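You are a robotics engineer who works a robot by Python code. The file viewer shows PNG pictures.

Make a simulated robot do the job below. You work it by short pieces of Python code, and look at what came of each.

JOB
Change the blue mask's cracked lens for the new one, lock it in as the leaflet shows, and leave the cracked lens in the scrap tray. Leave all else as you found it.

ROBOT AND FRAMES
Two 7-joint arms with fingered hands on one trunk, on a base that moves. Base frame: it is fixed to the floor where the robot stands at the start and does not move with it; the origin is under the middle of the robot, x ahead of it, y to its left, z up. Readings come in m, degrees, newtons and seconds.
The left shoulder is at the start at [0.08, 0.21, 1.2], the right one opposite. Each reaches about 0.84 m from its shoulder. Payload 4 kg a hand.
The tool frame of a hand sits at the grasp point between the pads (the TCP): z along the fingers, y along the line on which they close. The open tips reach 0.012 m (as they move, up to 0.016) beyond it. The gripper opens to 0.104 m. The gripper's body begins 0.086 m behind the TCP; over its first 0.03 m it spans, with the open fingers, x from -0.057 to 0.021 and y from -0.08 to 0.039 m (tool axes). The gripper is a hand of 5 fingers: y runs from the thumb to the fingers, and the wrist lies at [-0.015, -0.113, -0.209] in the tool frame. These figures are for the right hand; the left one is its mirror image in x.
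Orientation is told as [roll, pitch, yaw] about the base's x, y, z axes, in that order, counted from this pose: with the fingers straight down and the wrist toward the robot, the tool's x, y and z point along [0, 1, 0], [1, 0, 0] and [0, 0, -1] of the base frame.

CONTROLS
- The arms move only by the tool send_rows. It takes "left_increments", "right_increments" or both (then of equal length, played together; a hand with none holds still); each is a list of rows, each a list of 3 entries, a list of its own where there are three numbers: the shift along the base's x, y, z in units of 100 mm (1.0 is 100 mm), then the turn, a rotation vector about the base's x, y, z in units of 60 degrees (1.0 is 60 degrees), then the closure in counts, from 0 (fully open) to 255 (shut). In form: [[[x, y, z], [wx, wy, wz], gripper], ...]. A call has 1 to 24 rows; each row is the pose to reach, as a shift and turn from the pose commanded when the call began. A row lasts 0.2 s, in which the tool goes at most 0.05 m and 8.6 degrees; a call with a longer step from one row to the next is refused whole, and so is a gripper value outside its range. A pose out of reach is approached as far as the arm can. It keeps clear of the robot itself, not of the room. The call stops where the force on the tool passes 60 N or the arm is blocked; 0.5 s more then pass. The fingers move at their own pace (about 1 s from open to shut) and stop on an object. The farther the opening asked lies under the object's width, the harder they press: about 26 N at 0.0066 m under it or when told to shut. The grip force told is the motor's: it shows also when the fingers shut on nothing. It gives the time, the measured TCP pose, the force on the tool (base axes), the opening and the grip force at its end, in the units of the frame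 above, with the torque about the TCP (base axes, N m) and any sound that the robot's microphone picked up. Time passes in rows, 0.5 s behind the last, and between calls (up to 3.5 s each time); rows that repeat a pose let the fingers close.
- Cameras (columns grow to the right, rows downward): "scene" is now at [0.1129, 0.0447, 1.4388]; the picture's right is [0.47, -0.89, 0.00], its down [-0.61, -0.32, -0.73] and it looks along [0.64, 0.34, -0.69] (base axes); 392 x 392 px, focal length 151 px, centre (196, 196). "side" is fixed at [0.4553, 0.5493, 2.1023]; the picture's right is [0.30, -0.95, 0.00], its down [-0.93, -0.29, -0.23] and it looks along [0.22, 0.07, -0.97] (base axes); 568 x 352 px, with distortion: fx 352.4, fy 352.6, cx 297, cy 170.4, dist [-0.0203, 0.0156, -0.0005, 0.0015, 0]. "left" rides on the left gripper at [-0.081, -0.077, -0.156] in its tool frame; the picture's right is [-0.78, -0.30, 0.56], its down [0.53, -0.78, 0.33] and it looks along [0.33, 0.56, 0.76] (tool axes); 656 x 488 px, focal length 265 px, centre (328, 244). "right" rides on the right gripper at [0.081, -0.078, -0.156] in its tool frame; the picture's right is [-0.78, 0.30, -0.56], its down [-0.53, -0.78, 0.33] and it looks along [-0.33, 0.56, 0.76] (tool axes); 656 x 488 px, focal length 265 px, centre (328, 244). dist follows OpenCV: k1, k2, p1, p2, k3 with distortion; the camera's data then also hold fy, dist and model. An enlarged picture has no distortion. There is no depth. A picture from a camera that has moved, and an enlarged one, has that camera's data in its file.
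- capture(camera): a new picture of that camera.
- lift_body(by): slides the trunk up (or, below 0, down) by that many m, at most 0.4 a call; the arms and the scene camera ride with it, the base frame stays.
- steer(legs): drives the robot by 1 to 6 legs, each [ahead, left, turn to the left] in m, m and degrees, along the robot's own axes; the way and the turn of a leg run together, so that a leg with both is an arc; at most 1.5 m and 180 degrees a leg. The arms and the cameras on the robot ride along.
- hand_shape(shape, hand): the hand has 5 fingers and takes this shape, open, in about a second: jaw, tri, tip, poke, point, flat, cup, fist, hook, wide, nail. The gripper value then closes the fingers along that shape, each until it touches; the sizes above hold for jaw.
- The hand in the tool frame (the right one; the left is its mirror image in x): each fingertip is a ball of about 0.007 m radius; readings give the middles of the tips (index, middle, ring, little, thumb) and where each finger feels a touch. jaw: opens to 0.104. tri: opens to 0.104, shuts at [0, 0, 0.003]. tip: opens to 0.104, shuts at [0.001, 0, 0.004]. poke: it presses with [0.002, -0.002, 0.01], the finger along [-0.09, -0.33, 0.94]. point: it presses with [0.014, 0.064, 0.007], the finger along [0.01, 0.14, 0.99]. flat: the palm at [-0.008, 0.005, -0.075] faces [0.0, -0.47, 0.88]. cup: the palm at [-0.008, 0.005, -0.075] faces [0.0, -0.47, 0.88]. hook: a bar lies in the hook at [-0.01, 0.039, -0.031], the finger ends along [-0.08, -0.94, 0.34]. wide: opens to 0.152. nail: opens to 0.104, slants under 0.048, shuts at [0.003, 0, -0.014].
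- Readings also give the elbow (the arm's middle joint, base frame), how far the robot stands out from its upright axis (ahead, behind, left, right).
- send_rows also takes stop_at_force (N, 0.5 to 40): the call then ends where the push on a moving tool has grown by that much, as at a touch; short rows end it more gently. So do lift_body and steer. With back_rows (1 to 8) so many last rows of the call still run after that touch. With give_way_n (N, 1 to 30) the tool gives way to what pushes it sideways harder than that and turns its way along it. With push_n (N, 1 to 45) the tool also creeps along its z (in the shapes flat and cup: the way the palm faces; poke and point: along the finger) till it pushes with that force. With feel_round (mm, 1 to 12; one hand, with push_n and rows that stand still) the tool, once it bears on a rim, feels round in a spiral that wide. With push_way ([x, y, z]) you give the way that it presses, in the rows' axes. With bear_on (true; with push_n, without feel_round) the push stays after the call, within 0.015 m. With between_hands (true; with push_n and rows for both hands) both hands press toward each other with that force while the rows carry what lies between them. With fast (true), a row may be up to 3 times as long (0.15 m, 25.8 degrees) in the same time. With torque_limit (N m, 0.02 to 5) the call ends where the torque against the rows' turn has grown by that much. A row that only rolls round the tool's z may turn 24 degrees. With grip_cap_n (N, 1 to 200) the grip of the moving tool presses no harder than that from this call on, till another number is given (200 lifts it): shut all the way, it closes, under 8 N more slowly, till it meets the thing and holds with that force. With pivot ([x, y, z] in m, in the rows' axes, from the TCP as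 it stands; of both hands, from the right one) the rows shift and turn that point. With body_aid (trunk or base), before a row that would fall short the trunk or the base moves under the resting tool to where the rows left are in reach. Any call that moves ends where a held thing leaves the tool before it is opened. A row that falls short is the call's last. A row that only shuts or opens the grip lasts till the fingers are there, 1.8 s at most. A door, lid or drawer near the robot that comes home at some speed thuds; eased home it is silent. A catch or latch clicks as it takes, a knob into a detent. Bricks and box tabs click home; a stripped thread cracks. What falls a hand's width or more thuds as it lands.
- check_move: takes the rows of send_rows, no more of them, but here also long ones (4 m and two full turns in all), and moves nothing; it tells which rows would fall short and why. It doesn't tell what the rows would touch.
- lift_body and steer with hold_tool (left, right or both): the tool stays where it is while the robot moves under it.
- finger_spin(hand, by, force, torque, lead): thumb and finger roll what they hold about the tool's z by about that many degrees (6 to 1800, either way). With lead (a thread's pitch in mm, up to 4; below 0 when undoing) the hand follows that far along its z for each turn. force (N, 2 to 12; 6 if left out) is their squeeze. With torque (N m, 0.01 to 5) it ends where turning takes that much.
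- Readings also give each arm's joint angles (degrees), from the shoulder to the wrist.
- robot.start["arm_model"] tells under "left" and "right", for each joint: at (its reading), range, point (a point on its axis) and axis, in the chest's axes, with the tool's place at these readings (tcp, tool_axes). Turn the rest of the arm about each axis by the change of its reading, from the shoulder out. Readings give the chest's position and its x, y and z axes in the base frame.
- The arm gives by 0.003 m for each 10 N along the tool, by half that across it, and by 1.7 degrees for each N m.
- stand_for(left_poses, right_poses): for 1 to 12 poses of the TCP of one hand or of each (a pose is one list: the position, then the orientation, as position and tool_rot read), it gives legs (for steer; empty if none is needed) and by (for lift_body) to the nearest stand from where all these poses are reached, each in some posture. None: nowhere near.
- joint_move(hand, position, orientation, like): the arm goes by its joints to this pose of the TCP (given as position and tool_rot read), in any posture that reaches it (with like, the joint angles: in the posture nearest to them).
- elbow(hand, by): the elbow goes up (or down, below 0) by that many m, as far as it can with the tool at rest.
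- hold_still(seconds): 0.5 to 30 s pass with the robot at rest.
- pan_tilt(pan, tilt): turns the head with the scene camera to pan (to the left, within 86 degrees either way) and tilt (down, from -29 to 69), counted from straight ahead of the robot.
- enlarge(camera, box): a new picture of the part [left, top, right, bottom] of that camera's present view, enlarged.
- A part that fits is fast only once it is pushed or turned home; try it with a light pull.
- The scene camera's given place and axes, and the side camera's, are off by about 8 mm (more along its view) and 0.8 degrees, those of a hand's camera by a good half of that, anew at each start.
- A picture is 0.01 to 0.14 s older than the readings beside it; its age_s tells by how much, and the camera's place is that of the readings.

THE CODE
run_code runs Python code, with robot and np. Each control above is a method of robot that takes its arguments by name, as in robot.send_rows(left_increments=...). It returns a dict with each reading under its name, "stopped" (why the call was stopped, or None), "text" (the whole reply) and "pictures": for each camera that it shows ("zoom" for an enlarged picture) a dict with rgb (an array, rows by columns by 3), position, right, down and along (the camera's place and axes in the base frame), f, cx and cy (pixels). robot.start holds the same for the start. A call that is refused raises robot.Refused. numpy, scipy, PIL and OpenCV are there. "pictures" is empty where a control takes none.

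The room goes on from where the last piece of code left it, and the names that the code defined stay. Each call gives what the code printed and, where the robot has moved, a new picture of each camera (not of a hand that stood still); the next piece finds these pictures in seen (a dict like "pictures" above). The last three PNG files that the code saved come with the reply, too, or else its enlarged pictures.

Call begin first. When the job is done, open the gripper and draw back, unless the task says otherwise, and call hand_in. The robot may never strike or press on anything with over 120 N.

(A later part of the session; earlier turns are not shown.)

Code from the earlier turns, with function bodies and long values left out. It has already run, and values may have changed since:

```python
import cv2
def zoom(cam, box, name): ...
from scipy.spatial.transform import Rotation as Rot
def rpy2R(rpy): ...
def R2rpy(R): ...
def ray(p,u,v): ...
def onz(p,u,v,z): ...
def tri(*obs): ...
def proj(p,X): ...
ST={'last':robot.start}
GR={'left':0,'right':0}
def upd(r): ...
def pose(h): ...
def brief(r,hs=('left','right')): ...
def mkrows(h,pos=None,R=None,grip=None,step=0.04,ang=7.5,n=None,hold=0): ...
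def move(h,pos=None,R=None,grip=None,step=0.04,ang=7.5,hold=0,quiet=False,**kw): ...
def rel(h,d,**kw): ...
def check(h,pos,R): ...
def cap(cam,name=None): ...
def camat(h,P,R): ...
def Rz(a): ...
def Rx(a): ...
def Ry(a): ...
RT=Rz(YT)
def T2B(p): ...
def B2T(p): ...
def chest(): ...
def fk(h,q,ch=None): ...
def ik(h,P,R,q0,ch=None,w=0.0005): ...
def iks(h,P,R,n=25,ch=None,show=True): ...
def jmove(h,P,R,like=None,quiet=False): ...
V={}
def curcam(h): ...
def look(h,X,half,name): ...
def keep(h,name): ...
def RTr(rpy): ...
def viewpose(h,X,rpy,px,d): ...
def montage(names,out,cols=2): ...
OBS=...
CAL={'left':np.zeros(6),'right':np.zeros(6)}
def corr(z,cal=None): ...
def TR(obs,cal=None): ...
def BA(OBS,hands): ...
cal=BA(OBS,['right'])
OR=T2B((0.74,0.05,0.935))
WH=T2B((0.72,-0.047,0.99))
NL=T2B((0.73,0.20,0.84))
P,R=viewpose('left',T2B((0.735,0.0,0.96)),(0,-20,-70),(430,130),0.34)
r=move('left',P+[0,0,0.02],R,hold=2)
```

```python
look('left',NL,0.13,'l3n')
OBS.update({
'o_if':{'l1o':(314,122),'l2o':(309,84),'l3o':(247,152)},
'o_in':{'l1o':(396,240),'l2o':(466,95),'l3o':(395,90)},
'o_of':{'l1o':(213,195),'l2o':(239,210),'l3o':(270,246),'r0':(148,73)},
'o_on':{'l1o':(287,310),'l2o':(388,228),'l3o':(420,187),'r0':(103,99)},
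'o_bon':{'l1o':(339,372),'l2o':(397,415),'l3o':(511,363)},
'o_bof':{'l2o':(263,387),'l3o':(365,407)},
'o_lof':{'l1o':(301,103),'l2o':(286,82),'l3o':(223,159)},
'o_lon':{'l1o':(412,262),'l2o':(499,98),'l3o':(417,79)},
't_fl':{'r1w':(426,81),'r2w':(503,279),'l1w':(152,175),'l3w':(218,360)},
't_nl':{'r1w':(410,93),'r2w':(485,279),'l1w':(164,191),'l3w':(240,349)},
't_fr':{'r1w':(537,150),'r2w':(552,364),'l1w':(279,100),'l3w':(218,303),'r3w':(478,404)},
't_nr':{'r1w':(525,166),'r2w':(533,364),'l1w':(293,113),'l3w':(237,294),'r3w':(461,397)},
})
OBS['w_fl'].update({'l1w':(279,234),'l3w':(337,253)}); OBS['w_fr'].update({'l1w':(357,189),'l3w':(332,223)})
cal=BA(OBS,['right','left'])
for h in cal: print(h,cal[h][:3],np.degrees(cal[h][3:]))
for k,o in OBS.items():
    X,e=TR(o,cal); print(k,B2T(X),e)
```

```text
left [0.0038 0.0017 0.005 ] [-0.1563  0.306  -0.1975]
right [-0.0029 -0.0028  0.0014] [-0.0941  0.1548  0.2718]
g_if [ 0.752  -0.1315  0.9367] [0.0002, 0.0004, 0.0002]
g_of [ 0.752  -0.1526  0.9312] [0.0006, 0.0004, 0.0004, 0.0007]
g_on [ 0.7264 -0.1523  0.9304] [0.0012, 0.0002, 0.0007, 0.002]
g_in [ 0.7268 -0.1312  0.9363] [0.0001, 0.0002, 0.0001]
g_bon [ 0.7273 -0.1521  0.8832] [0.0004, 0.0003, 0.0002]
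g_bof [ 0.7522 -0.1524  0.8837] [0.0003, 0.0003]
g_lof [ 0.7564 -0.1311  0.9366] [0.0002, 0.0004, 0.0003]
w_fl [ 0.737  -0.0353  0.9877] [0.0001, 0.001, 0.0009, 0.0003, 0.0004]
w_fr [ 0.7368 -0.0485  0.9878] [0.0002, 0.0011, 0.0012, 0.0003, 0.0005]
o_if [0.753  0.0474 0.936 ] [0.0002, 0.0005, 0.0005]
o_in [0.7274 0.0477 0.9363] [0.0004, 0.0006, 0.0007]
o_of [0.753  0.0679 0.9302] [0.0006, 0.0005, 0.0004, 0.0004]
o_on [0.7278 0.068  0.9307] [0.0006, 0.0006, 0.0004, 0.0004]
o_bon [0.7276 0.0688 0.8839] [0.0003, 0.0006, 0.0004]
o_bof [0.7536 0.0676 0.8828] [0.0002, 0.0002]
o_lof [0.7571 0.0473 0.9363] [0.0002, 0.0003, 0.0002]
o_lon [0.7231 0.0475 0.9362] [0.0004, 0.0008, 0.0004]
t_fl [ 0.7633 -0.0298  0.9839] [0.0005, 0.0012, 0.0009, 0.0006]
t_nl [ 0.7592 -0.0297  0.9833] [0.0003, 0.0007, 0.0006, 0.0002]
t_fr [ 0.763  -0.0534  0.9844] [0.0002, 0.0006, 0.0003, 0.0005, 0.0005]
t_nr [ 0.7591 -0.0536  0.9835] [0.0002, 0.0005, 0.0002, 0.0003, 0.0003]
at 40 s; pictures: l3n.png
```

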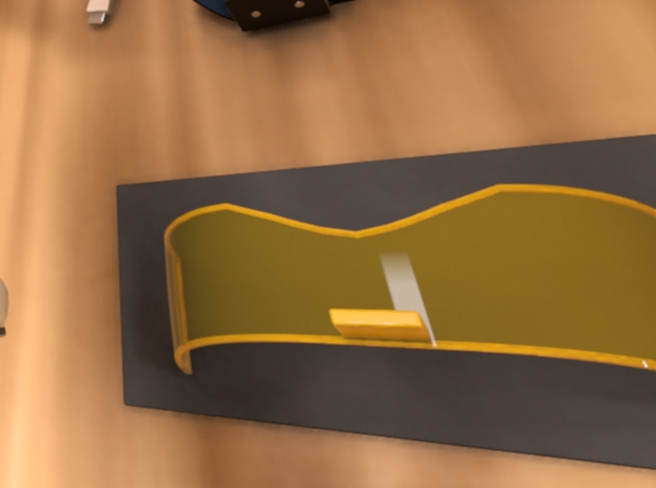

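```python
CAL.update(cal)
for k,o in {'clothFL':{'l1n':(206,75),'l2n':(116,247),'l3n':(124,404)},'clothFR':{'l2n':(241,77),'l3n':(117,185)},'notch':{'l1n':(318,256),'l2n':(345,234),'l3n':(357,234)},
 'sockfl':{'l1o':(278,304),'l2o':(275,459),'l3o':(411,466)},'lensend_far':{'l2o':(253,259)if 0 else (545,278),'l3o':(541,209)}}.items():
    X,e=TR(o); print(k,B2T(X),e)
r=move('left',T2B((0.70,0.25,1.10)),RTr((0,0,-45)))
for s in ('tri','nail','tip'):
    r=upd(robot.hand_shape(shape=s,hand='left')); print(s,r['left_opening'],r['left_fingertips'])
    for g in (130,190,230):
        r=move('left',grip=g,hold=1,quiet=True); print('  ',g,r['left_opening'],r['left_fingertips'])
    if s!='tip': r=move('left',grip=0,quiet=True)
```

```text
clothFL [0.8462 0.2544 0.7865] [0.0004, 0.0005, 0.0005]
clothFR [0.8463 0.1452 0.7855] [0.0002, 0.0002]
notch [0.7243 0.2042 0.8579] [0.0004, 0.0004, 0.0004]
sockfl [0.7505 0.0723 0.8677] [0.0003, 0.0006, 0.0003]
lensend_far [0.7154 0.0455 0.8956] [0.0001, 0.0001]
stopped: None | t 41.4
  left pos [0.5654, 0.4861, 1.0998] rot [0.1, 0.0, -23.6] F [0.0, 0.5, -0.2] T [0.04, 0.01, 0.0] open 0.1039 gf 0.1
   + left joints allow a turn about the tool's z of : [150.0, -180.0]
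tri 0.1019 [[-0.0077, 0.058, 0.0031], [0.009, 0.0584, 0.0035], [0.0254, -0.0063, -0.0526], [0.0375, -0.0088, -0.0565], [-0.0004, -0.0591, 0.0025]]
   130 0.0498 [[-0.0085, 0.0322, 0.0037], [0.0092, 0.0318, 0.0039], [0.0245, -0.0072, -0.0559], [0.036, -0.0079, -0.0633], [-0.0003, -0.0323, 0.0032]]
   190 0.0245 [[-0.0089, 0.0191, 0.0037], [0.0087, 0.0184, 0.0025], [0.0245, -0.0072, -0.0559], [0.036, -0.0079, -0.0633], [0.0, -0.0174, 0.0021]]
   230 0.0088 [[-0.009, 0.0122, 0.0038], [0.0088, 0.0121, 0.0036], [0.0251, -0.0072, -0.0549], [0.036, -0.0079, -0.0633], [0.0, -0.0126, 0.0029]]
nail 0.0919 [[-0.0003, 0.058, 0.0025], [0.0089, -0.0036, -0.0447], [0.0251, -0.0072, -0.0549], [0.036, -0.0079, -0.0633], [-0.0006, -0.0589, 0.0023]]
   130 0.0507 [[0.0001, 0.0332, -0.0119], [0.008, -0.0049, -0.0476], [0.0242, -0.0069, -0.0556], [0.0367, -0.0094, -0.0623], [-0.0003, -0.0314, -0.0119]]
   190 0.0262 [[-0.0024, 0.0202, -0.0132], [0.008, -0.0049, -0.0476], [0.0254, -0.007, -0.055], [0.0363, -0.0084, -0.062], [-0.0021, -0.0209, -0.0149]]
   230 0.0091 [[-0.0044, 0.0098, -0.0152], [0.0091, -0.0037, -0.0473], [0.0251, -0.0075, -0.0555], [0.0363, -0.0084, -0.062], [-0.0029, -0.0121, -0.0161]]
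tip 0.0942 [[-0.0001, 0.0546, 0.0026], [0.0092, -0.0033, -0.0462], [0.0251, -0.0075, -0.0555], [0.0363, -0.0084, -0.062], [0.0001, -0.059, 0.0017]]
   130 0.0502 [[0.0001, 0.0331, 0.0041], [0.0092, -0.0033, -0.0462], [0.0245, -0.0077, -0.0551], [0.0354, -0.0082, -0.0608], [0.0004, -0.0328, 0.0031]]
   190 0.0232 [[-0.0004, 0.0204, 0.0037], [0.0082, -0.0027, -0.0464], [0.0245, -0.0077, -0.0551], [0.0371, -0.0083, -0.0624], [-0.0004, -0.0213, 0.0021]]
   230 0.0088 [[-0.0009, 0.0106, 0.0045], [0.0088, -0.0035, -0.0471], [0.0245, -0.0077, -0.0551], [0.0363, -0.0083, -0.0607], [-0.0007, -0.0119, 0.0028]]
at 68 s; pictures: scene, left, side
```

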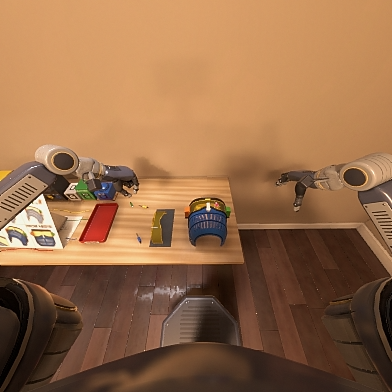

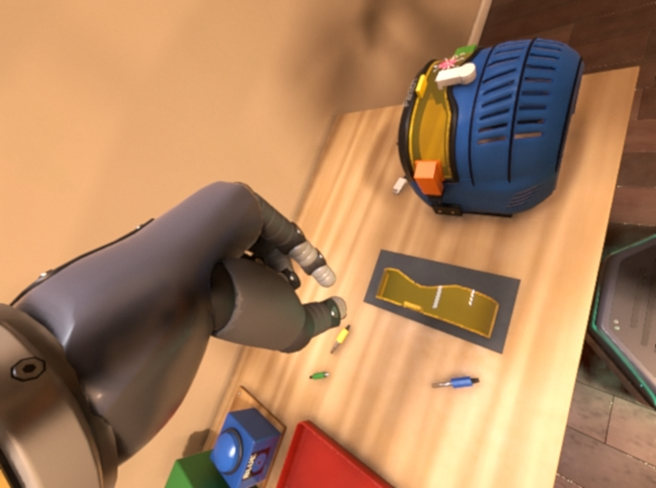

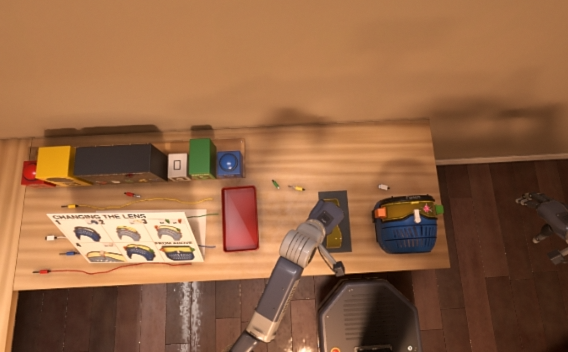

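```python
def onzT(n,u,v,z): return B2T(onz(corr(V[n]),u,v,z))
def overlay(n,lines,scale=1,col=(0,255,255)):
    z=corr(V[n]); im=cv2.resize(z['rgb'],None,fx=scale,fy=scale,interpolation=cv2.INTER_CUBIC).copy()
    for Ln in lines:
        pts=np.array([(proj(z,T2B(p))+0.0)*scale for p in Ln])
        if len(pts)==1: cv2.drawMarker(im,tuple(np.round(pts[0]).astype(int)),(255,0,255),cv2.MARKER_CROSS,10,1)
        else: cv2.polylines(im,[np.round(pts*16).astype(np.int32)],False,col,1,cv2.LINE_AA,4)
    return im
def circ(c,r,n=36): return [np.array(c)+r*np.array([np.cos(a),np.sin(a),0]) for a in np.linspace(0,2*np.pi,n)]
def fitc(P):
    P=np.array(P)[:,:2]; A=np.c_[2*P,np.ones(len(P))]; s=np.linalg.lstsq(A,(P**2).sum(1),rcond=None)[0]; return s[:2],np.sqrt(s[2]+s[0]**2+s[1]**2)
print(fitc([onzT('r1w',u,v,0.9878) for u,v in [(189,303),(210,274),(250,262),(300,277),(323,310),(305,343),(262,353),(210,336)]]))
print(fitc([onzT('l1w',u,v,0.9878) for u,v in [(399,345),(420,305),(480,284),(530,296),(549,328),(525,364),(470,381),(420,372)]]))
def white_model(c,top,yaw=0):
    Rr=Rz(yaw); c=np.array([c[0],c[1],top]); f=lambda x,y,z:c+Rr@np.array([x,y,z])
    Ls=[circ(c,0.010),circ(c-[0,0,0.013],0.010)]
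    for z in (0,-0.011): Ls.append([f(0.007,0.007,z),f(0.032,0.007,z),f(0.032,-0.007,z),f(0.007,-0.007,z)])
    Ls.append([f(0.032,0.007,-0.015),f(0.032,-0.007,-0.015)])
    return Ls
Wm=white_model((0.705,-0.0418),0.9878)
montage([overlay(n,Wm) for n in ('r1w','l1w','r3w','l3w')],'m1.png')
```

```text
(array([ 0.7043, -0.0421]), np.float64(0.008729729687332119))
(array([ 0.7047, -0.042 ]), np.float64(0.008871362786359081))
at 68 s; pictures: m1.png
```

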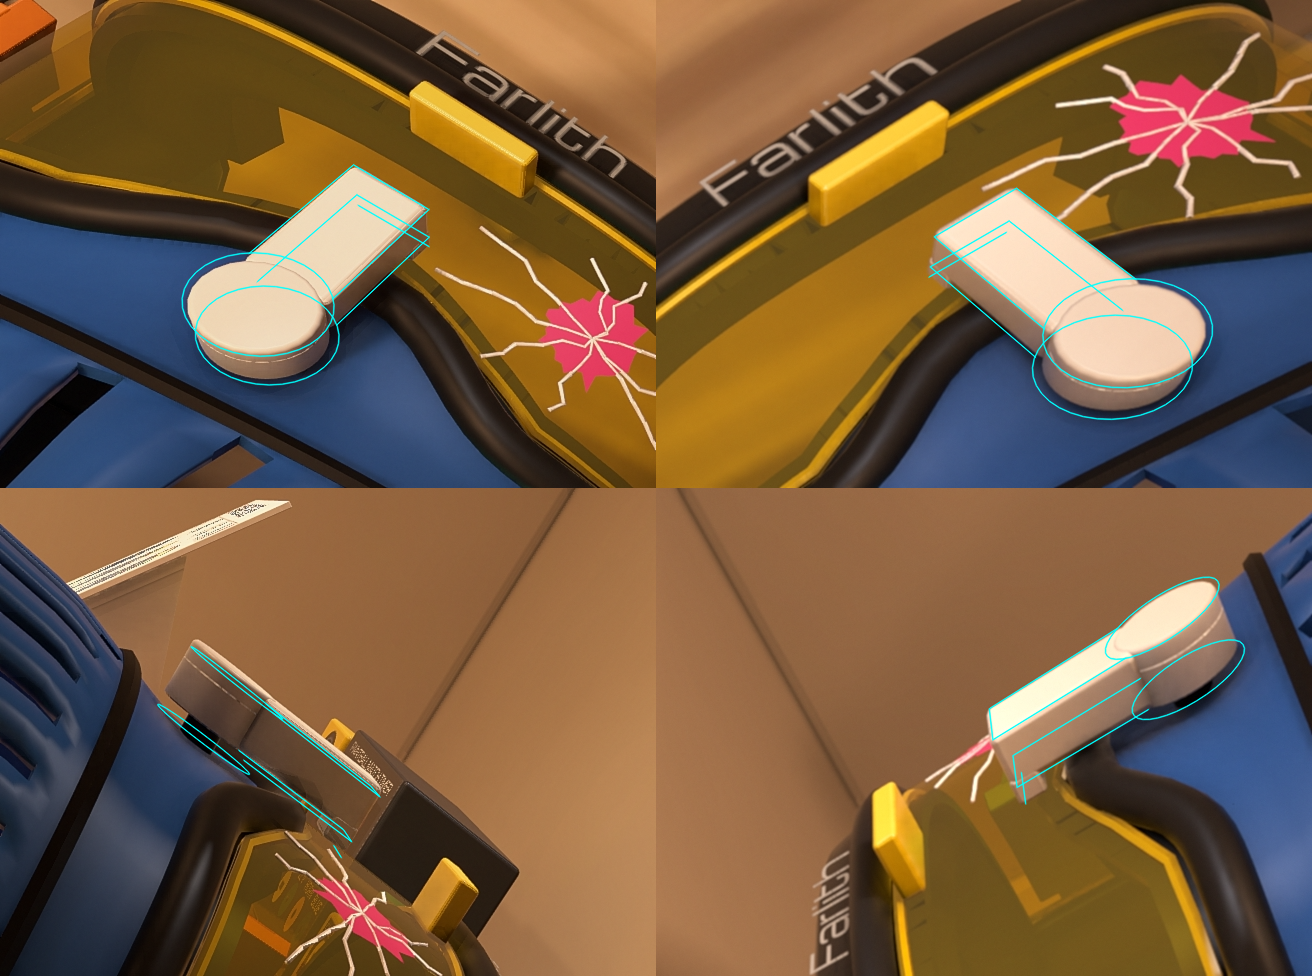

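```python
def RTy(yaw,tiltu=0,tiltv=0):
    # hand yawed, then turned about table u axis (tiltu) and v axis (tiltv)
    return RT@Ry(tiltv)@Rx(tiltu)@rpy2R((0,0,yaw))
q=ST['last']['left_joint angles']; print(q)
tests={'white':((0.7045,-0.042,0.9865),RTy(-90)),
'orange0':((0.74,0.058,0.92),RTy(0)),
'orange+45':((0.74,0.058,0.92),RTy(0,45)),
'orange-45':((0.74,0.058,0.92),RTy(0,-45)),
'park-45':((0.70,0.40,0.80),RTy(0,-45)),
'park+45':((0.70,0.40,0.80),RTy(0,45)),
'tab':((0.761,-0.042,0.982),RTy(0)),
'new':((0.724,0.23,0.868),RTy(90)),
'tray':((0.76,0.55,0.868),RTy(-90))}
for k,(p,R) in tests.items():
    print(k,'tool z in T',B2T(R[:,2])); o=iks('left',T2B(p),R,n=14,show=False)
    for mg,qq,e in o[:3]: print('   ',round(mg),qq.round(),e.round(2))
```

```text
[70.9, 83.9, -82.0, 99.6, 96.3, -63.5, -18.6]
white tool z in T [ 0.  0. -1.]
    31 [  16.   93. -116.   74.  -47.   39.  125.] [0.58 0.31 1.32]
    31 [  8.  48. -46.  74.  63. -84. -48.] [0.51 0.25 1.08]
    21 [ -6.  41. -20.  74.  47. -94. -55.] [0.48 0.2  1.06]
orange0 tool z in T [ 0.  0. -1.]
    40 [-33.  20.  14.  91. -16. -75.  18.] [0.37 0.16 1.01]
    37 [  7.  23. -39.  91.  -5. -78.  33.] [0.4  0.23 1.01]
    36 [-71.  71. 107.  91. -47. -42. -38.] [ 0.37 -0.07  1.2 ]
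orange+45 tool z in T [-0.      0.7071 -0.7071]
    38 [-69.  39.  52.  64. -83. -72.  17.] [0.35 0.03 1.06]
    33 [-74.  44.  64.  64. -92. -66.  16.] [0.34 0.01 1.07]
    29 [ -78.   61.   94.   64. -122.  -50.   22.] [ 0.34 -0.05  1.15]
orange-45 tool z in T [ 0.     -0.7071 -0.7071]
    58 [ 22.  11. -24.  88.  45. -57.   8.] [0.33 0.23 1.  ]
    53 [-15.  11.  19.  88.  40. -62.   3.] [0.33 0.19 1.  ]
    43 [  57.   51. -104.   88.   58.  -22.   50.] [0.41 0.42 1.11]
park-45 tool z in T [ 0.     -0.7071 -0.7071]
    22 [ 66.  50. -85.  24. -48.  64. 124.] [0.37 0.42 1.1 ]
    22 [  44.   40.   23.   24. -141.   81.  122.] [0.43 0.33 1.06]
    22 [  51.   40.   -3.   24. -120.   78.  125.] [0.41 0.35 1.05]
park+45 tool z in T [-0.      0.7071 -0.7071]
    69 [-24.   3.  37.  76. -47. -36.  -2.] [0.3 0.2 1. ]
    69 [ 31.   3. -22.  76. -46. -39.   1.] [0.29 0.21 1.  ]
    69 [ -3.   3.  15.  76. -46. -37.  -1.] [0.29 0.2  0.99]
tab tool z in T [ 0.  0. -1.]
    38 [-69.  50.  59.  80. -47. -70.   7.] [ 0.36 -0.    1.09]
    38 [-69.  51.  60.  80. -48. -69.   7.] [ 0.36 -0.01  1.1 ]
    33 [   6.   85. -106.   80. -131.   68.  -91.] [0.59 0.26 1.28]
new tool z in T [ 0.  0. -1.]
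    50 [ -52.   60.   96.   68. -102.  -65.   82.] [ 0.45 -0.01  1.15]
    41 [-52.  51.  82.  68. -88. -74.  81.] [0.43 0.01 1.1 ]
    40 [ -50.   68.  107.   68. -115.  -57.   85.] [ 0.46 -0.02  1.19]
tray tool z in T [ 0.  0. -1.]
at 68 s; pictures: none, as the robot has not moved
```

```python
def goto(h,pT,R,grip=None,tol=0.0006,n=2,**kw):
    P=T2B(pT); r=move(h,P,R,grip=grip,hold=1,quiet=True,**kw)
    for i in range(n):
        if r['stopped']: break
        p,Rc=pose(h)
        if np.linalg.norm(p-P)<tol and Rot.from_matrix(R@Rc.T).magnitude()<np.radians(0.25): break
        r=move(h,P,R,hold=1,quiet=True,**kw)
    st(h); return r
def st(h):
    r=ST['last']; p,R=pose(h)
    print(h,'T',B2T(p),'rpyT',R2rpy(RT.T@R).round(1),'F',B2T(r.get(h+'_mean force',r[h+'_force'])).round(1),'Tq',B2T(r[h+'_torque']).round(2),'open',r[h+'_opening'],'gf',r[h+'_gripper_force'],'stop',r['stopped'],'q',r[h+'_joint angles'])
    known=set(robot.start.keys())
    for k,v in r.items():
        if k not in known and 'mean force' not in k and 'joints allow' not in k: print('   +',k,':',v)
def tipsT(h):
    p,R=pose(h); return [B2T(p+R@np.array(t)) for t in ST['last'][h+'_fingertips']]
KN=np.array([0.7045,-0.0420,0.9885])
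P,R=viewpose('right',T2B(KN),(0,-25,45),(190,130),0.27)
r=goto('left',(0.7045,0.05,1.08),RTy(-90),grip=160)
r=goto('left',(0.7045,-0.042,1.02),RTy(-90))
print(tipsT('left'))
check('right',P,R)
```

```text
tcp T [ 0.7398 -0.2162  0.9945] cam T [ 0.5854 -0.2555  1.1031]
left T [0.7058 0.0491 1.0818] rpyT [  0.1   0.  -89.7] F [-0.4 -0.1 -0.7] Tq [ 0.    0.01 -0.01] open 0.0361 gf 0.1 stop None q [34.8, 82.1, -81.6, 83.5, 106.4, -70.1, -45.2]
left T [ 0.7046 -0.0433  1.0211] rpyT [  0.1  -0.2 -89.8] F [-0.   0.2  0.1] Tq [ 0.    0.03 -0.03] open 0.0361 gf 0.1 stop None q [20.5, 76.2, -86.1, 77.1, 98.3, -60.3, -39.9]
[array([ 0.7045, -0.0694,  1.0175]), array([ 0.7136, -0.0404,  1.0684]), array([ 0.729 , -0.0353,  1.0762]), array([ 0.7408, -0.0346,  1.0818]), array([ 0.7046, -0.0163,  1.0179])]
every row is in reach
right fingertips at the last pose, as now bent (base frame): [[0.783, 0.117, 1.017], [0.8, 0.112, 1.017], [0.814, 0.103, 1.02], [0.824, 0.088, 1.037], [0.746, 0.018, 0.968]]
at 73 s; pictures: scene, left, side
```

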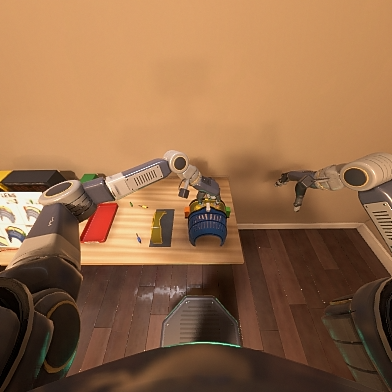

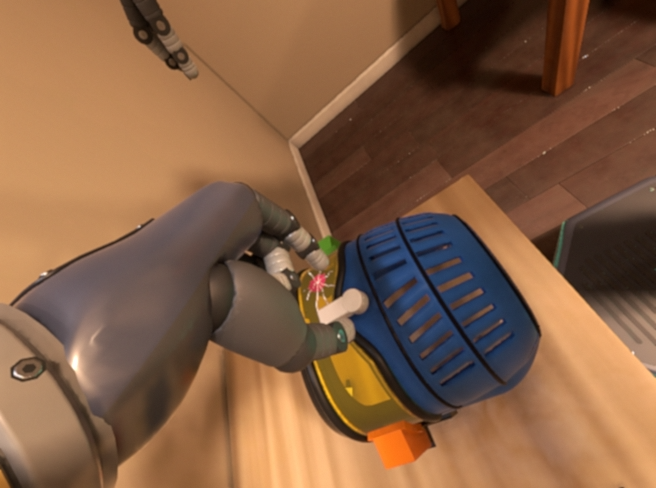

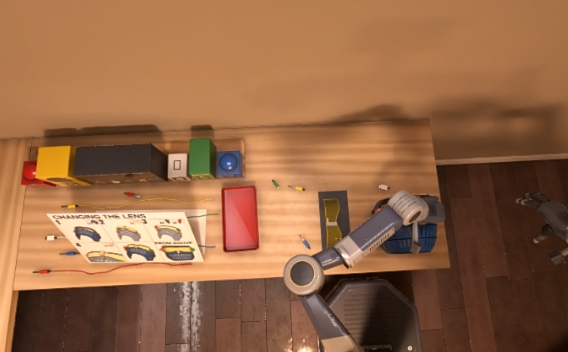

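```python
r=upd(robot.hand_shape(shape='tip',hand='right'))
r=goto('right',(0.70,-0.24,1.02),RTr((0,-25,35)),grip=150,n=0)
st('left')
def ball(n,c,r=0.007):
    z=corr(V[n]); a=B2T(z['right']); b=B2T(z['down']); d=np.array(c)-B2T(z['position']); d/=np.linalg.norm(d)
    a=a-d*(a@d); a/=np.linalg.norm(a); b=np.cross(d,a)
    return [np.array(c)+r*(a*np.cos(t)+b*np.sin(t)) for t in np.linspace(0,2*np.pi,24)]
def white_model(c,yaw=0,Rr=None):
    Rr=Rz(yaw) if Rr is None else Rr; c=np.array(c); f=lambda x,y,z:c+Rr@np.array([x,y,z])
    Ls=[[f(0.009*np.cos(a),0.009*np.sin(a),z) for a in np.linspace(0,2*np.pi,30)] for z in (0,-0.012)]
    for z in (-0.0005,-0.012): Ls.append([f(0.0057,0.007,z),f(0.0325,0.007,z),f(0.0325,-0.007,z),f(0.0057,-0.007,z)])
    return Ls
look('right',T2B(KN+[0.005,0,0.015]),0.06,'a'); look('left',T2B(KN+[0.005,0,0.015]),0.06,'b')
t=tipsT('left')
montage([overlay(n,white_model(KN)+[ball(n,t[0]),ball(n,t[4])]) for n in 'ab'],'m1.png')
```

```text
right T [ 0.6994 -0.2376  1.02  ] rpyT [ -0.1 -25.1  35.1] F [0.  0.9 0.4] Tq [-0.02 -0.02  0.05] open 0.0418 gf 0.0 stop None q [93.1, 40.2, -85.9, 108.3, 74.9, -52.5, -36.1]
left T [ 0.7035 -0.0422  1.0185] rpyT [  0.1  -0.1 -89.8] F [-0.3 -0.3  0.7] Tq [0.05 0.   0.02] open 0.0361 gf 0.1 stop None q [20.6, 77.3, -87.3, 77.2, 99.6, -59.6, -39.9]
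at 76 s; pictures: scene, right, side, a.png, b.png, m1.png
```

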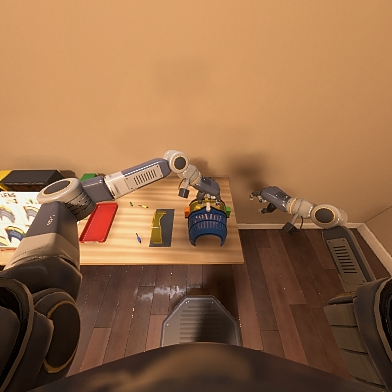

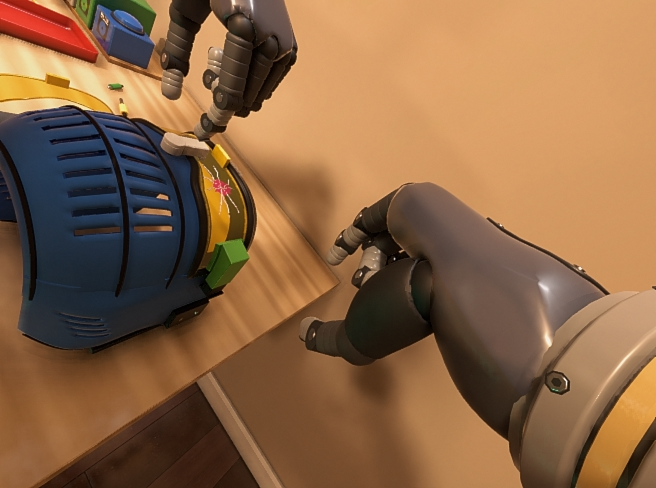

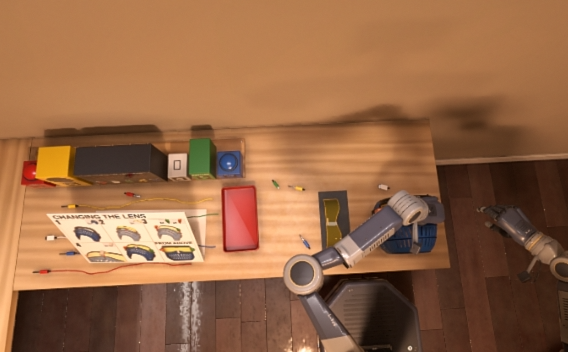

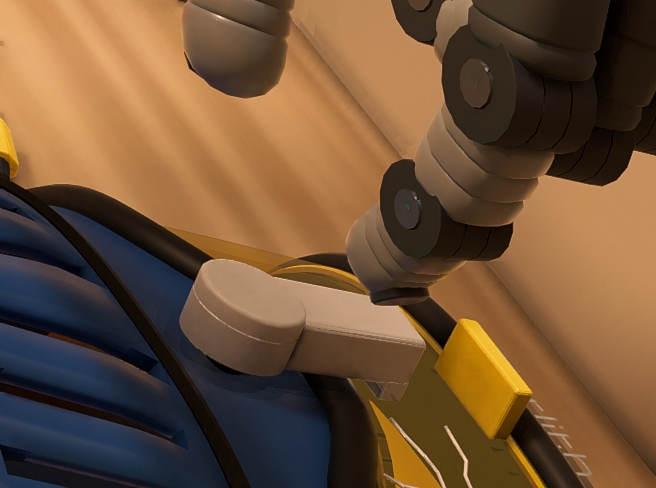

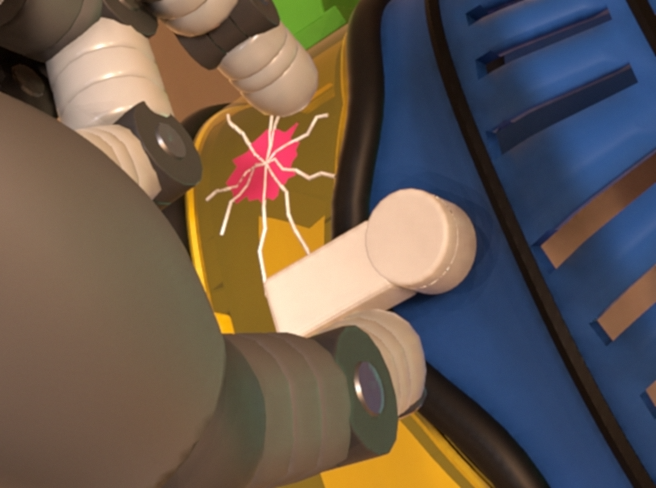

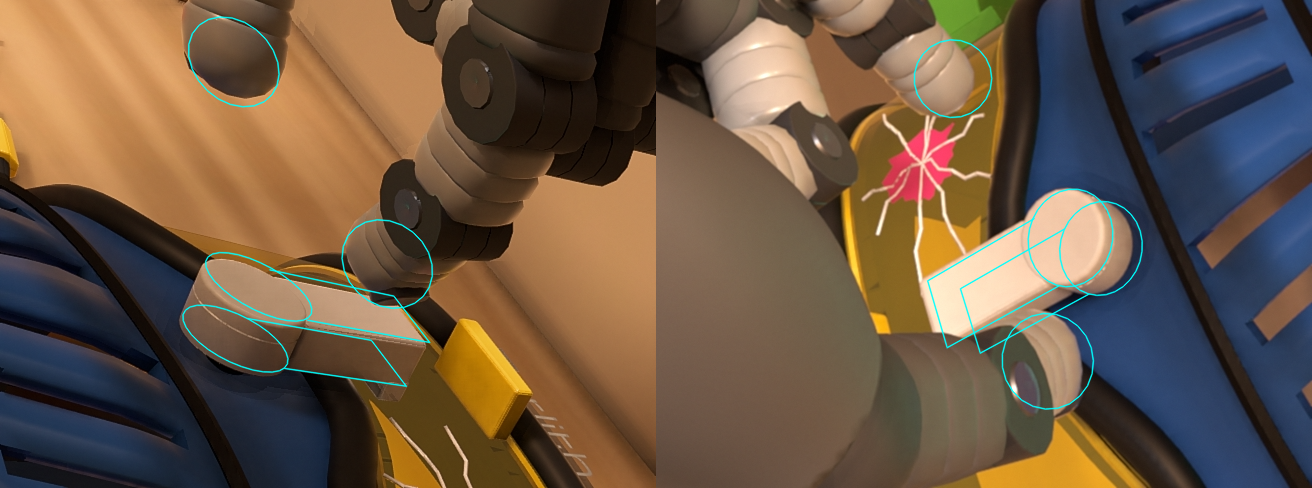

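```python
def rows(h,lst,**kw):
    # lst of (dT in m, wT in deg, grip or None), relative to commanded pose
    rr=[[list(map(float,T2B(d)*10)),list(map(float,T2B(w)/60)),int(GR[h] if g is None else g)] for d,w,g in lst]
    r=upd(robot.send_rows(**{h+'_increments':rr},**kw)); GR[h]=rr[-1][2]; st(h); return r
def step(h,d=(0,0,0),w=(0,0,0),g=None,n=1,hold=2,**kw):
    d=np.array(d,float); w=np.array(w,float)
    return rows(h,[(d*(i+1)/n,w*(i+1)/n,g) for i in range(n)]+[(d,w,g)]*hold,**kw)
r=step('left'); r=step('left')
r=goto('left',(0.7045,-0.042,0.9875),RTy(-90),step=0.01,stop_at_force=3)
print(tipsT('left'))
look('right',T2B(KN+[0.005,0,0.0]),0.06,'a'); look('left',T2B(KN+[0.005,0,0.0]),0.06,'b')
t=tipsT('left')
montage([overlay(n,white_model(KN)+[ball(n,t[0]),ball(n,t[4])]) for n in 'ab'],'m1.png')
```

```text
left T [ 0.7036 -0.0423  1.0185] rpyT [  0.1  -0.1 -89.8] F [ 0.2  0.  -0. ] Tq [ 0.02 -0.02  0.03] open 0.0361 gf 0.0 stop None q [20.6, 77.3, -87.3, 77.2, 99.6, -59.6, -39.9]
left T [ 0.7036 -0.0423  1.0185] rpyT [  0.1  -0.1 -89.8] F [0.1 0.1 0.4] Tq [-0.   -0.03 -0.02] open 0.0361 gf 0.0 stop None q [20.6, 77.3, -87.3, 77.2, 99.6, -59.6, -39.9]
left T [ 0.7056 -0.0429  0.9867] rpyT [ -0.1   0.2 -90.1] F [-0.4 -0.7 -0.3] Tq [ 0.02 -0.02  0.02] open 0.0361 gf 0.1 stop None q [20.0, 73.3, -88.4, 74.7, 97.5, -57.9, -42.9]
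[array([ 0.7053, -0.069 ,  0.9829]), array([ 0.7148, -0.0404,  1.034 ]), array([ 0.7302, -0.0354,  1.0418]), array([ 0.742 , -0.0349,  1.0474]), array([ 0.7057, -0.0159,  0.9837])]
at 81 s; pictures: scene, left, side, a.png, b.png, m1.png
```

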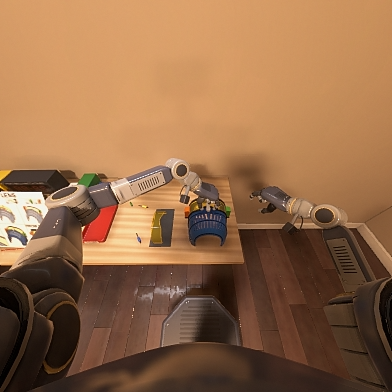

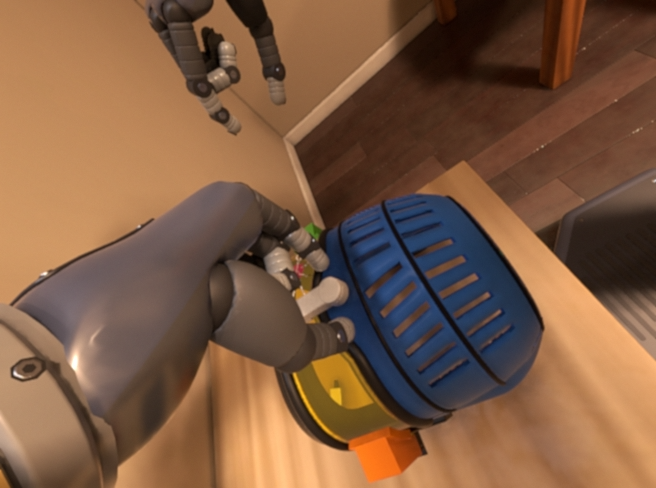

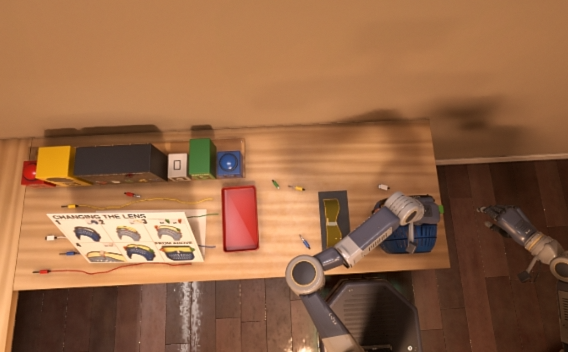

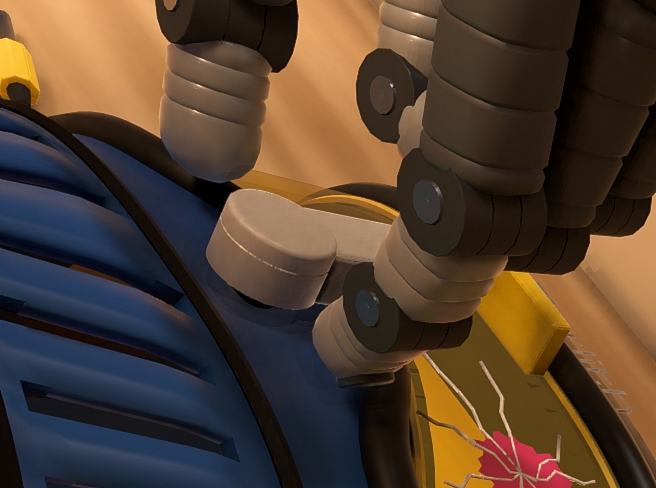

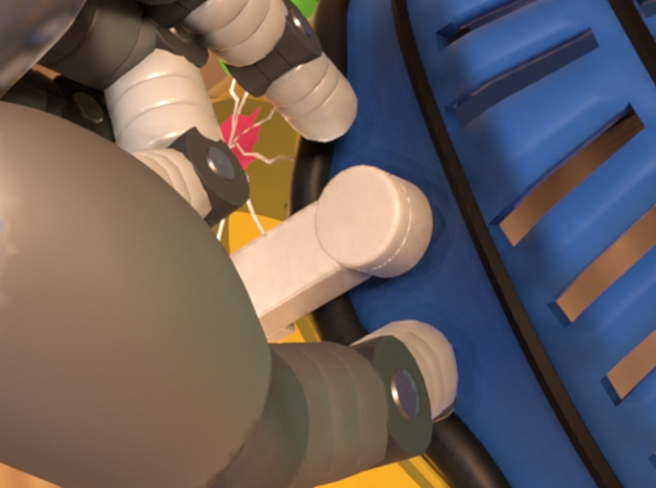

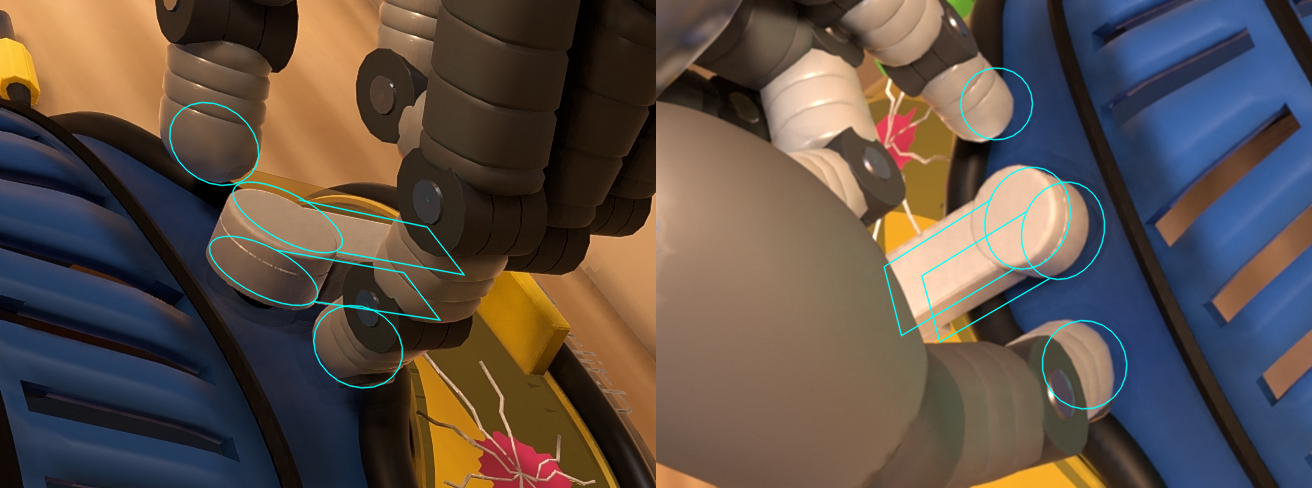

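```python
r=step('left',(-0.0012,0.0005,0))
r=step('left',g=255,grip_cap_n=18,hold=3)
print(r['text'])
look('right',T2B(KN+[0.005,0,0.0]),0.06,'a'); look('left',T2B(KN+[0.005,0,0.0]),0.06,'b')
```

```text
left T [ 0.7044 -0.0427  0.9867] rpyT [ -0.1   0.1 -90.1] F [-0.2  0.3 -0.2] Tq [ 0.03 -0.    0.  ] open 0.0361 gf 0.0 stop None q [20.2, 73.3, -88.5, 75.0, 97.5, -57.9, -42.8]
left T [ 0.7033 -0.0408  0.9893] rpyT [  0.    0.  -90.1] F [0.1 0.5 0.1] Tq [-0.04  0.   -0.01] open 0.002 gf 5.4 stop stopped in row 4 (left hand): the held thing left the tool; the commanded pose is now the measured one q [20.3, 73.4, -88.4, 75.2, 97.6, -58.0, -42.8]
   + left_touch : [[-0.0015, 0.004, 0.0079], None, None, None, None]
   + stopped in row 4 (left hand) : the held thing left the tool; the commanded pose is now the measured one
clock: 83.9
left_position: [0.6712, 0.2139, 0.9893]
left_tool_rot: [0.0, 0.0, -69.1]
left_force: [-2.8, 0.1, 4.0]
left_mean force: [-0.09, 0.53, 0.14]
left_torque: [-0.04, -0.01, -0.01]
left_opening: 0.002
left_gripper_force: 5.4
left_shape: tip
left_fingertips: [[-0.0022, 0.0022, 0.0033], [0.0077, -0.0036, -0.0468], [0.025, -0.0067, -0.0561], [0.036, -0.0074, -0.062], [-0.0002, -0.0116, 0.0029]]
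left_touch: [[-0.0015, 0.004, 0.0079], -, -, -, -]
left_joint angles: [20.3, 73.4, -88.4, 75.2, 97.6, -58.0, -42.8]
left_elbow: [0.4088, 0.5076, 1.2104]
right_position: [0.7365, 0.0293, 1.0212]
right_tool_rot: [-0.1, -25.1, 56.1]
right_force: [0.5, -0.4, 0.3]
right_mean force: [0.04, 0.01, -0.04]
right_torque: [0.01, -0.01, 0.0]
right_opening: 0.0418
right_gripper_force: 0.2
right_shape: tip
right_fingertips: [[0.0003, 0.0291, 0.0039], [-0.0092, -0.0038, -0.047], [-0.0253, -0.0071, -0.0553], [-0.0372, -0.0084, -0.0622], [-0.0002, -0.0301, 0.0029]]
right_joint angles: [93.0, 40.2, -85.9, 108.2, 74.9, -52.5, -36.1]
right_elbow: [0.3967, -0.2769, 1.0655]
left joints allow a turn about the tool's z of: [100.0, -220.0]
trunk travel left (down, up): [-0.669, 0.171]
robot x, y, heading: [0.2042, 0.0779, 21.2]
stands out: [0.552, 0.27, 0.397, 0.468]
chest position: [0.2058, 0.0789, 1.2934]
chest axes: [[0.9331, 0.3596, -0.0014], [-0.3596, 0.9331, 0.0002], [0.0014, 0.0004, 1.0]]
head pan, tilt: [0.0, 50.1]
stopped in row 4 (left hand): the held thing left the tool; the commanded pose is now the measured one
at 84 s; pictures: scene, left, side, a.png, b.png
```

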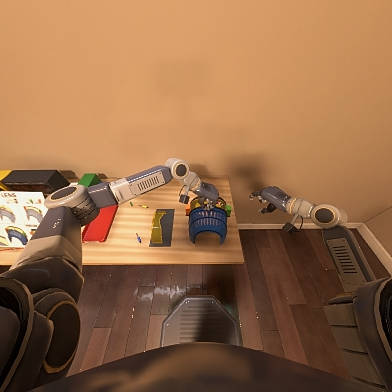

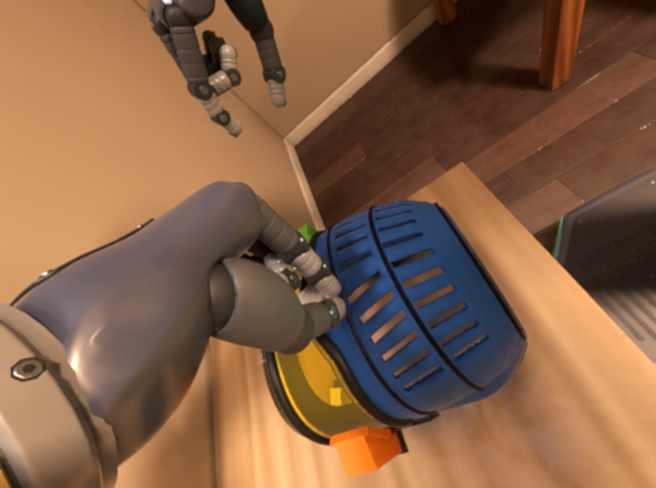

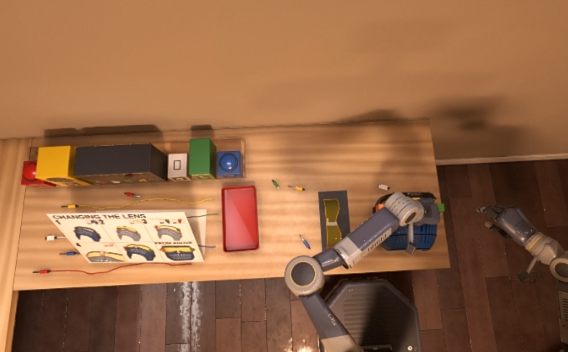

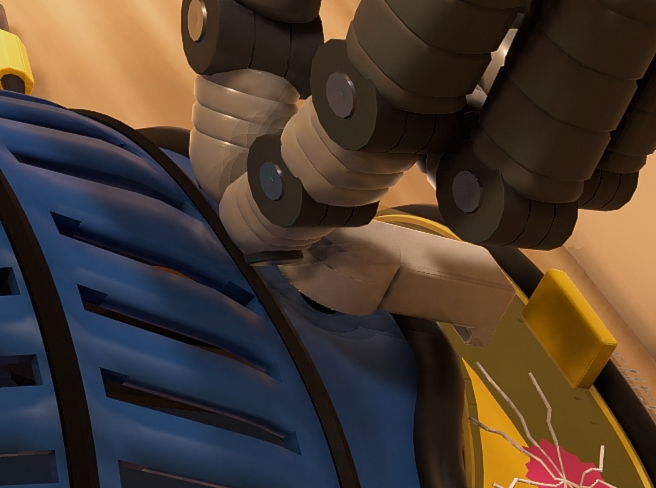

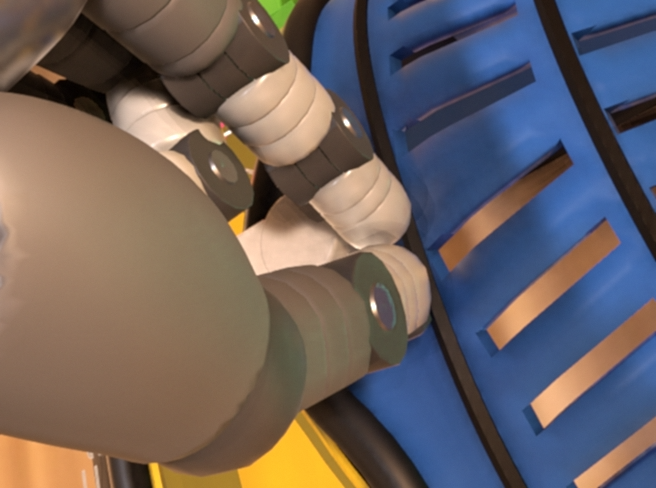

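```python
r=rows('left',[((0,0,0),(0,0,0),g) for g in (235,220,205,190,175,160,160)])
r=step('left',(0,0,0.03),n=3)
look('right',T2B(KN+[0.015,0,0.0]),0.06,'a'); look('left',T2B(KN+[0.015,0,0.0]),0.06,'b')
t=tipsT('left')
montage([overlay(n,white_model(KN)+[ball(n,t[0]),ball(n,t[4])]) for n in 'ab'],'m1.png')
```

```text
left T [ 0.7049 -0.0423  0.9889] rpyT [  0.    0.1 -90.1] F [-0.4  0.2  0.2] Tq [ 0.01 -0.01  0.  ] open 0.038 gf 0.0 stop None q [20.3, 73.5, -88.3, 75.2, 97.5, -58.1, -42.6]
left T [ 0.7056 -0.0409  1.0196] rpyT [  0.    0.1 -90.1] F [ 0.1  0.6 -0.1] Tq [ 0.    0.   -0.01] open 0.038 gf 0.0 stop None q [20.5, 76.1, -85.9, 76.6, 98.4, -60.9, -40.6]
at 89 s; pictures: scene, left, side, a.png, b.png, m1.png
```

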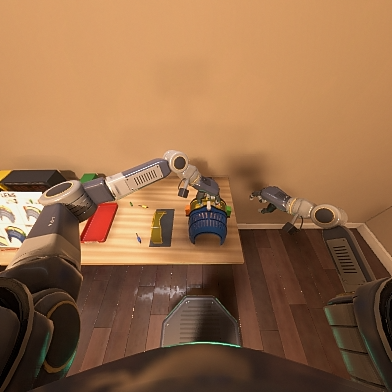

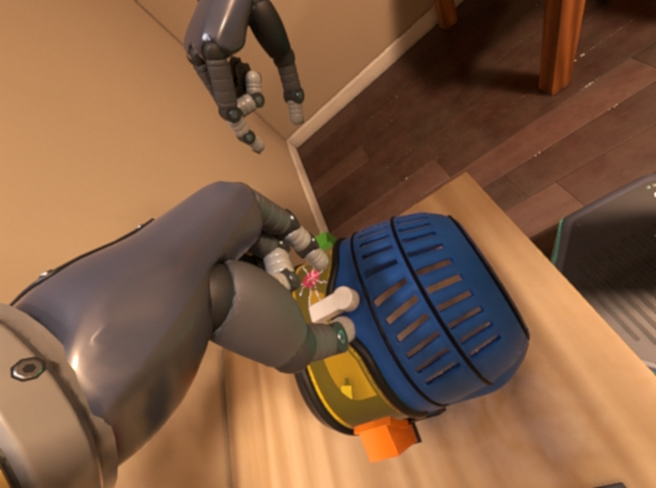

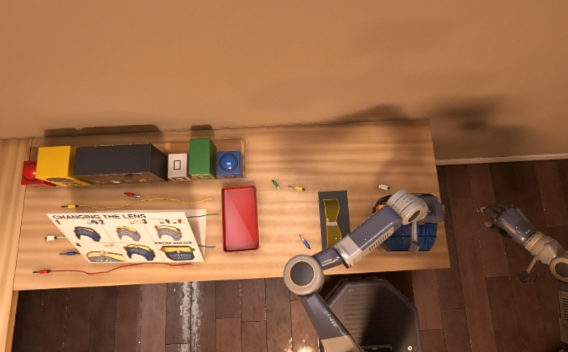

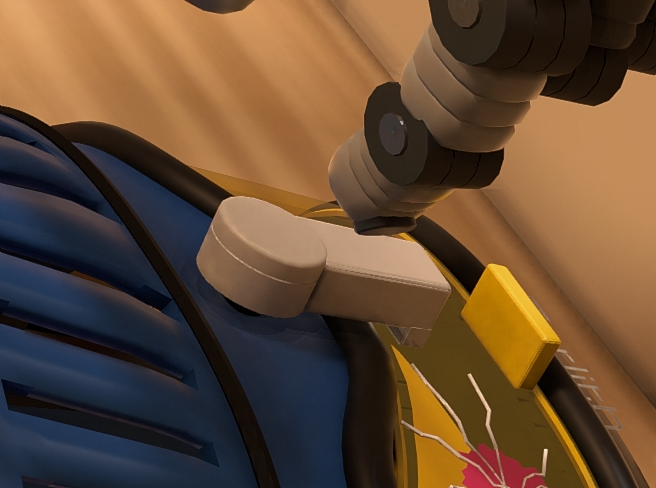

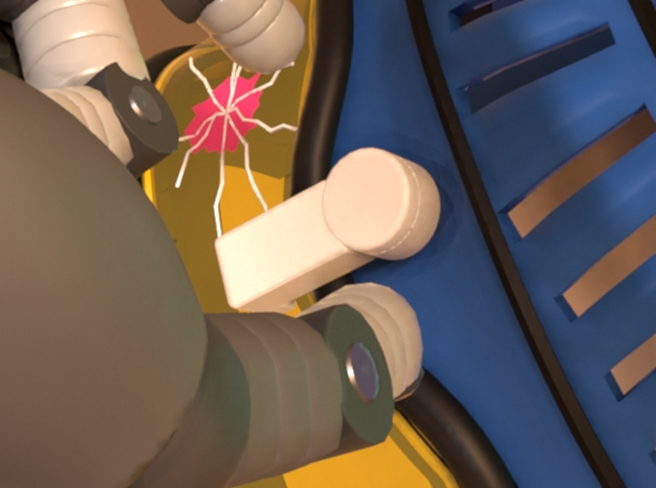

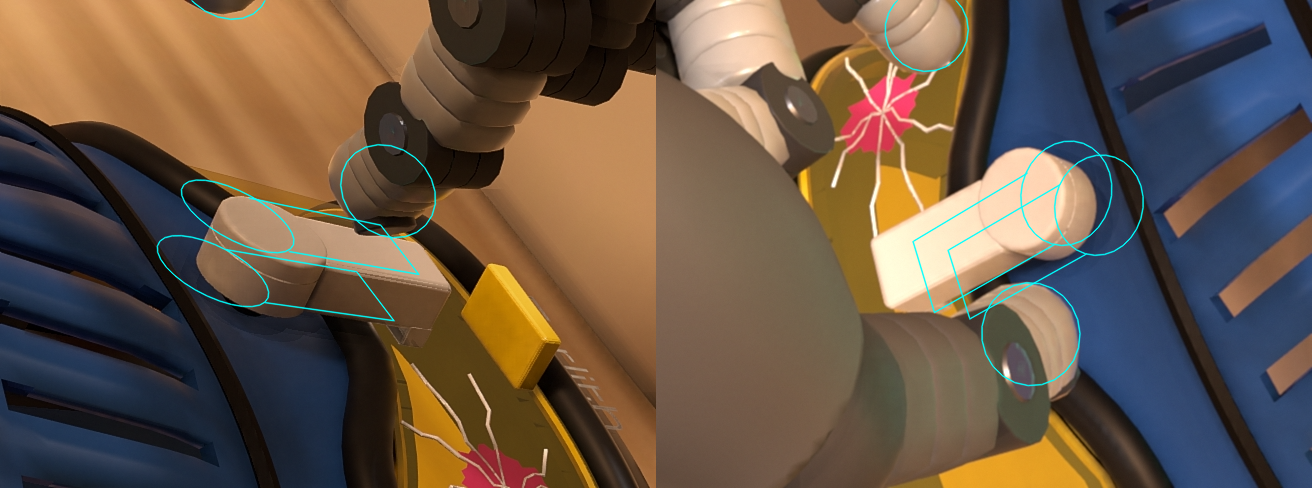

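```python
for k,o in {'fl':{'a':(428,254),'b':(231,308)},'fr':{'a':(452,289),'b':(216,239)}}.items():
    X,e=TR(o); print(k,B2T(X),e,[onzT(n,*uv,0.988) for n,uv in o.items()])
print(fitc([onzT('b',u,v,0.9885) for u,v in [(324,200),(335,166),(368,148),(398,163),(410,198),(402,232),(370,252),(338,238)]]))
print(onzT('a',268,230,0.9885))
```

```text
fl [ 0.7461 -0.0401  0.9872] [0.0007, 0.0007] [array([ 0.7438, -0.0418,  0.988 ]), array([ 0.7464, -0.0401,  0.988 ])]
fr [ 0.7436 -0.0525  0.9888] [0.0012, 0.0012] [array([ 0.7429, -0.052 ,  0.988 ]), array([ 0.7455, -0.0537,  0.988 ])]
(array([ 0.7126, -0.0448]), np.float64(0.009058634915222142))
[ 0.7086 -0.0445  0.9885]
at 89 s; pictures: none, as the robot has not moved
```

```python
KN=np.array([0.7113,-0.0448,0.9885]); YM=-3.6
gp=KN+Rz(YM)@np.array([0.0135,0,0]); print(gp)
r=goto('left',(gp[0],gp[1],1.015),RTy(-90+YM),grip=180,n=0)
r=goto('left',(gp[0],gp[1],0.9870),RTy(-90+YM),step=0.01,stop_at_force=3,n=0)
print(tipsT('left'))
look('right',T2B(KN+[0.012,0,0.0]),0.06,'a'); look('left',T2B(KN+[0.012,0,0.0]),0.06,'b')
t=tipsT('left')
montage([overlay(n,white_model(KN,YM)+[ball(n,t[0]),ball(n,t[4])]) for n in 'ab'],'m1.png')
```

```text
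[ 0.7248 -0.0456  0.9885]
left T [ 0.7245 -0.0464  1.0146] rpyT [  0.    0.1 -93.7] F [-0.2  0.3 -0.1] Tq [-0.02 -0.    0.  ] open 0.0274 gf 0.0 stop None q [16.5, 75.6, -83.7, 68.5, 101.0, -64.1, -48.8]
left T [ 0.7243 -0.0458  0.9867] rpyT [  0.    0.1 -93.7] F [ 1.1 -0.5  0.4] Tq [-0.    0.02  0.01] open 0.03 gf 0.0 stop None q [16.3, 73.0, -85.5, 67.2, 100.3, -61.8, -50.9]
[array([ 0.7235, -0.0676,  0.9826]), array([ 0.733 , -0.0431,  1.0341]), array([ 0.7501, -0.0404,  1.0419]), array([ 0.7607, -0.0401,  1.0492]), array([ 0.7253, -0.0234,  0.9836])]
at 91 s; pictures: scene, left, side, a.png, b.png, m1.png
```

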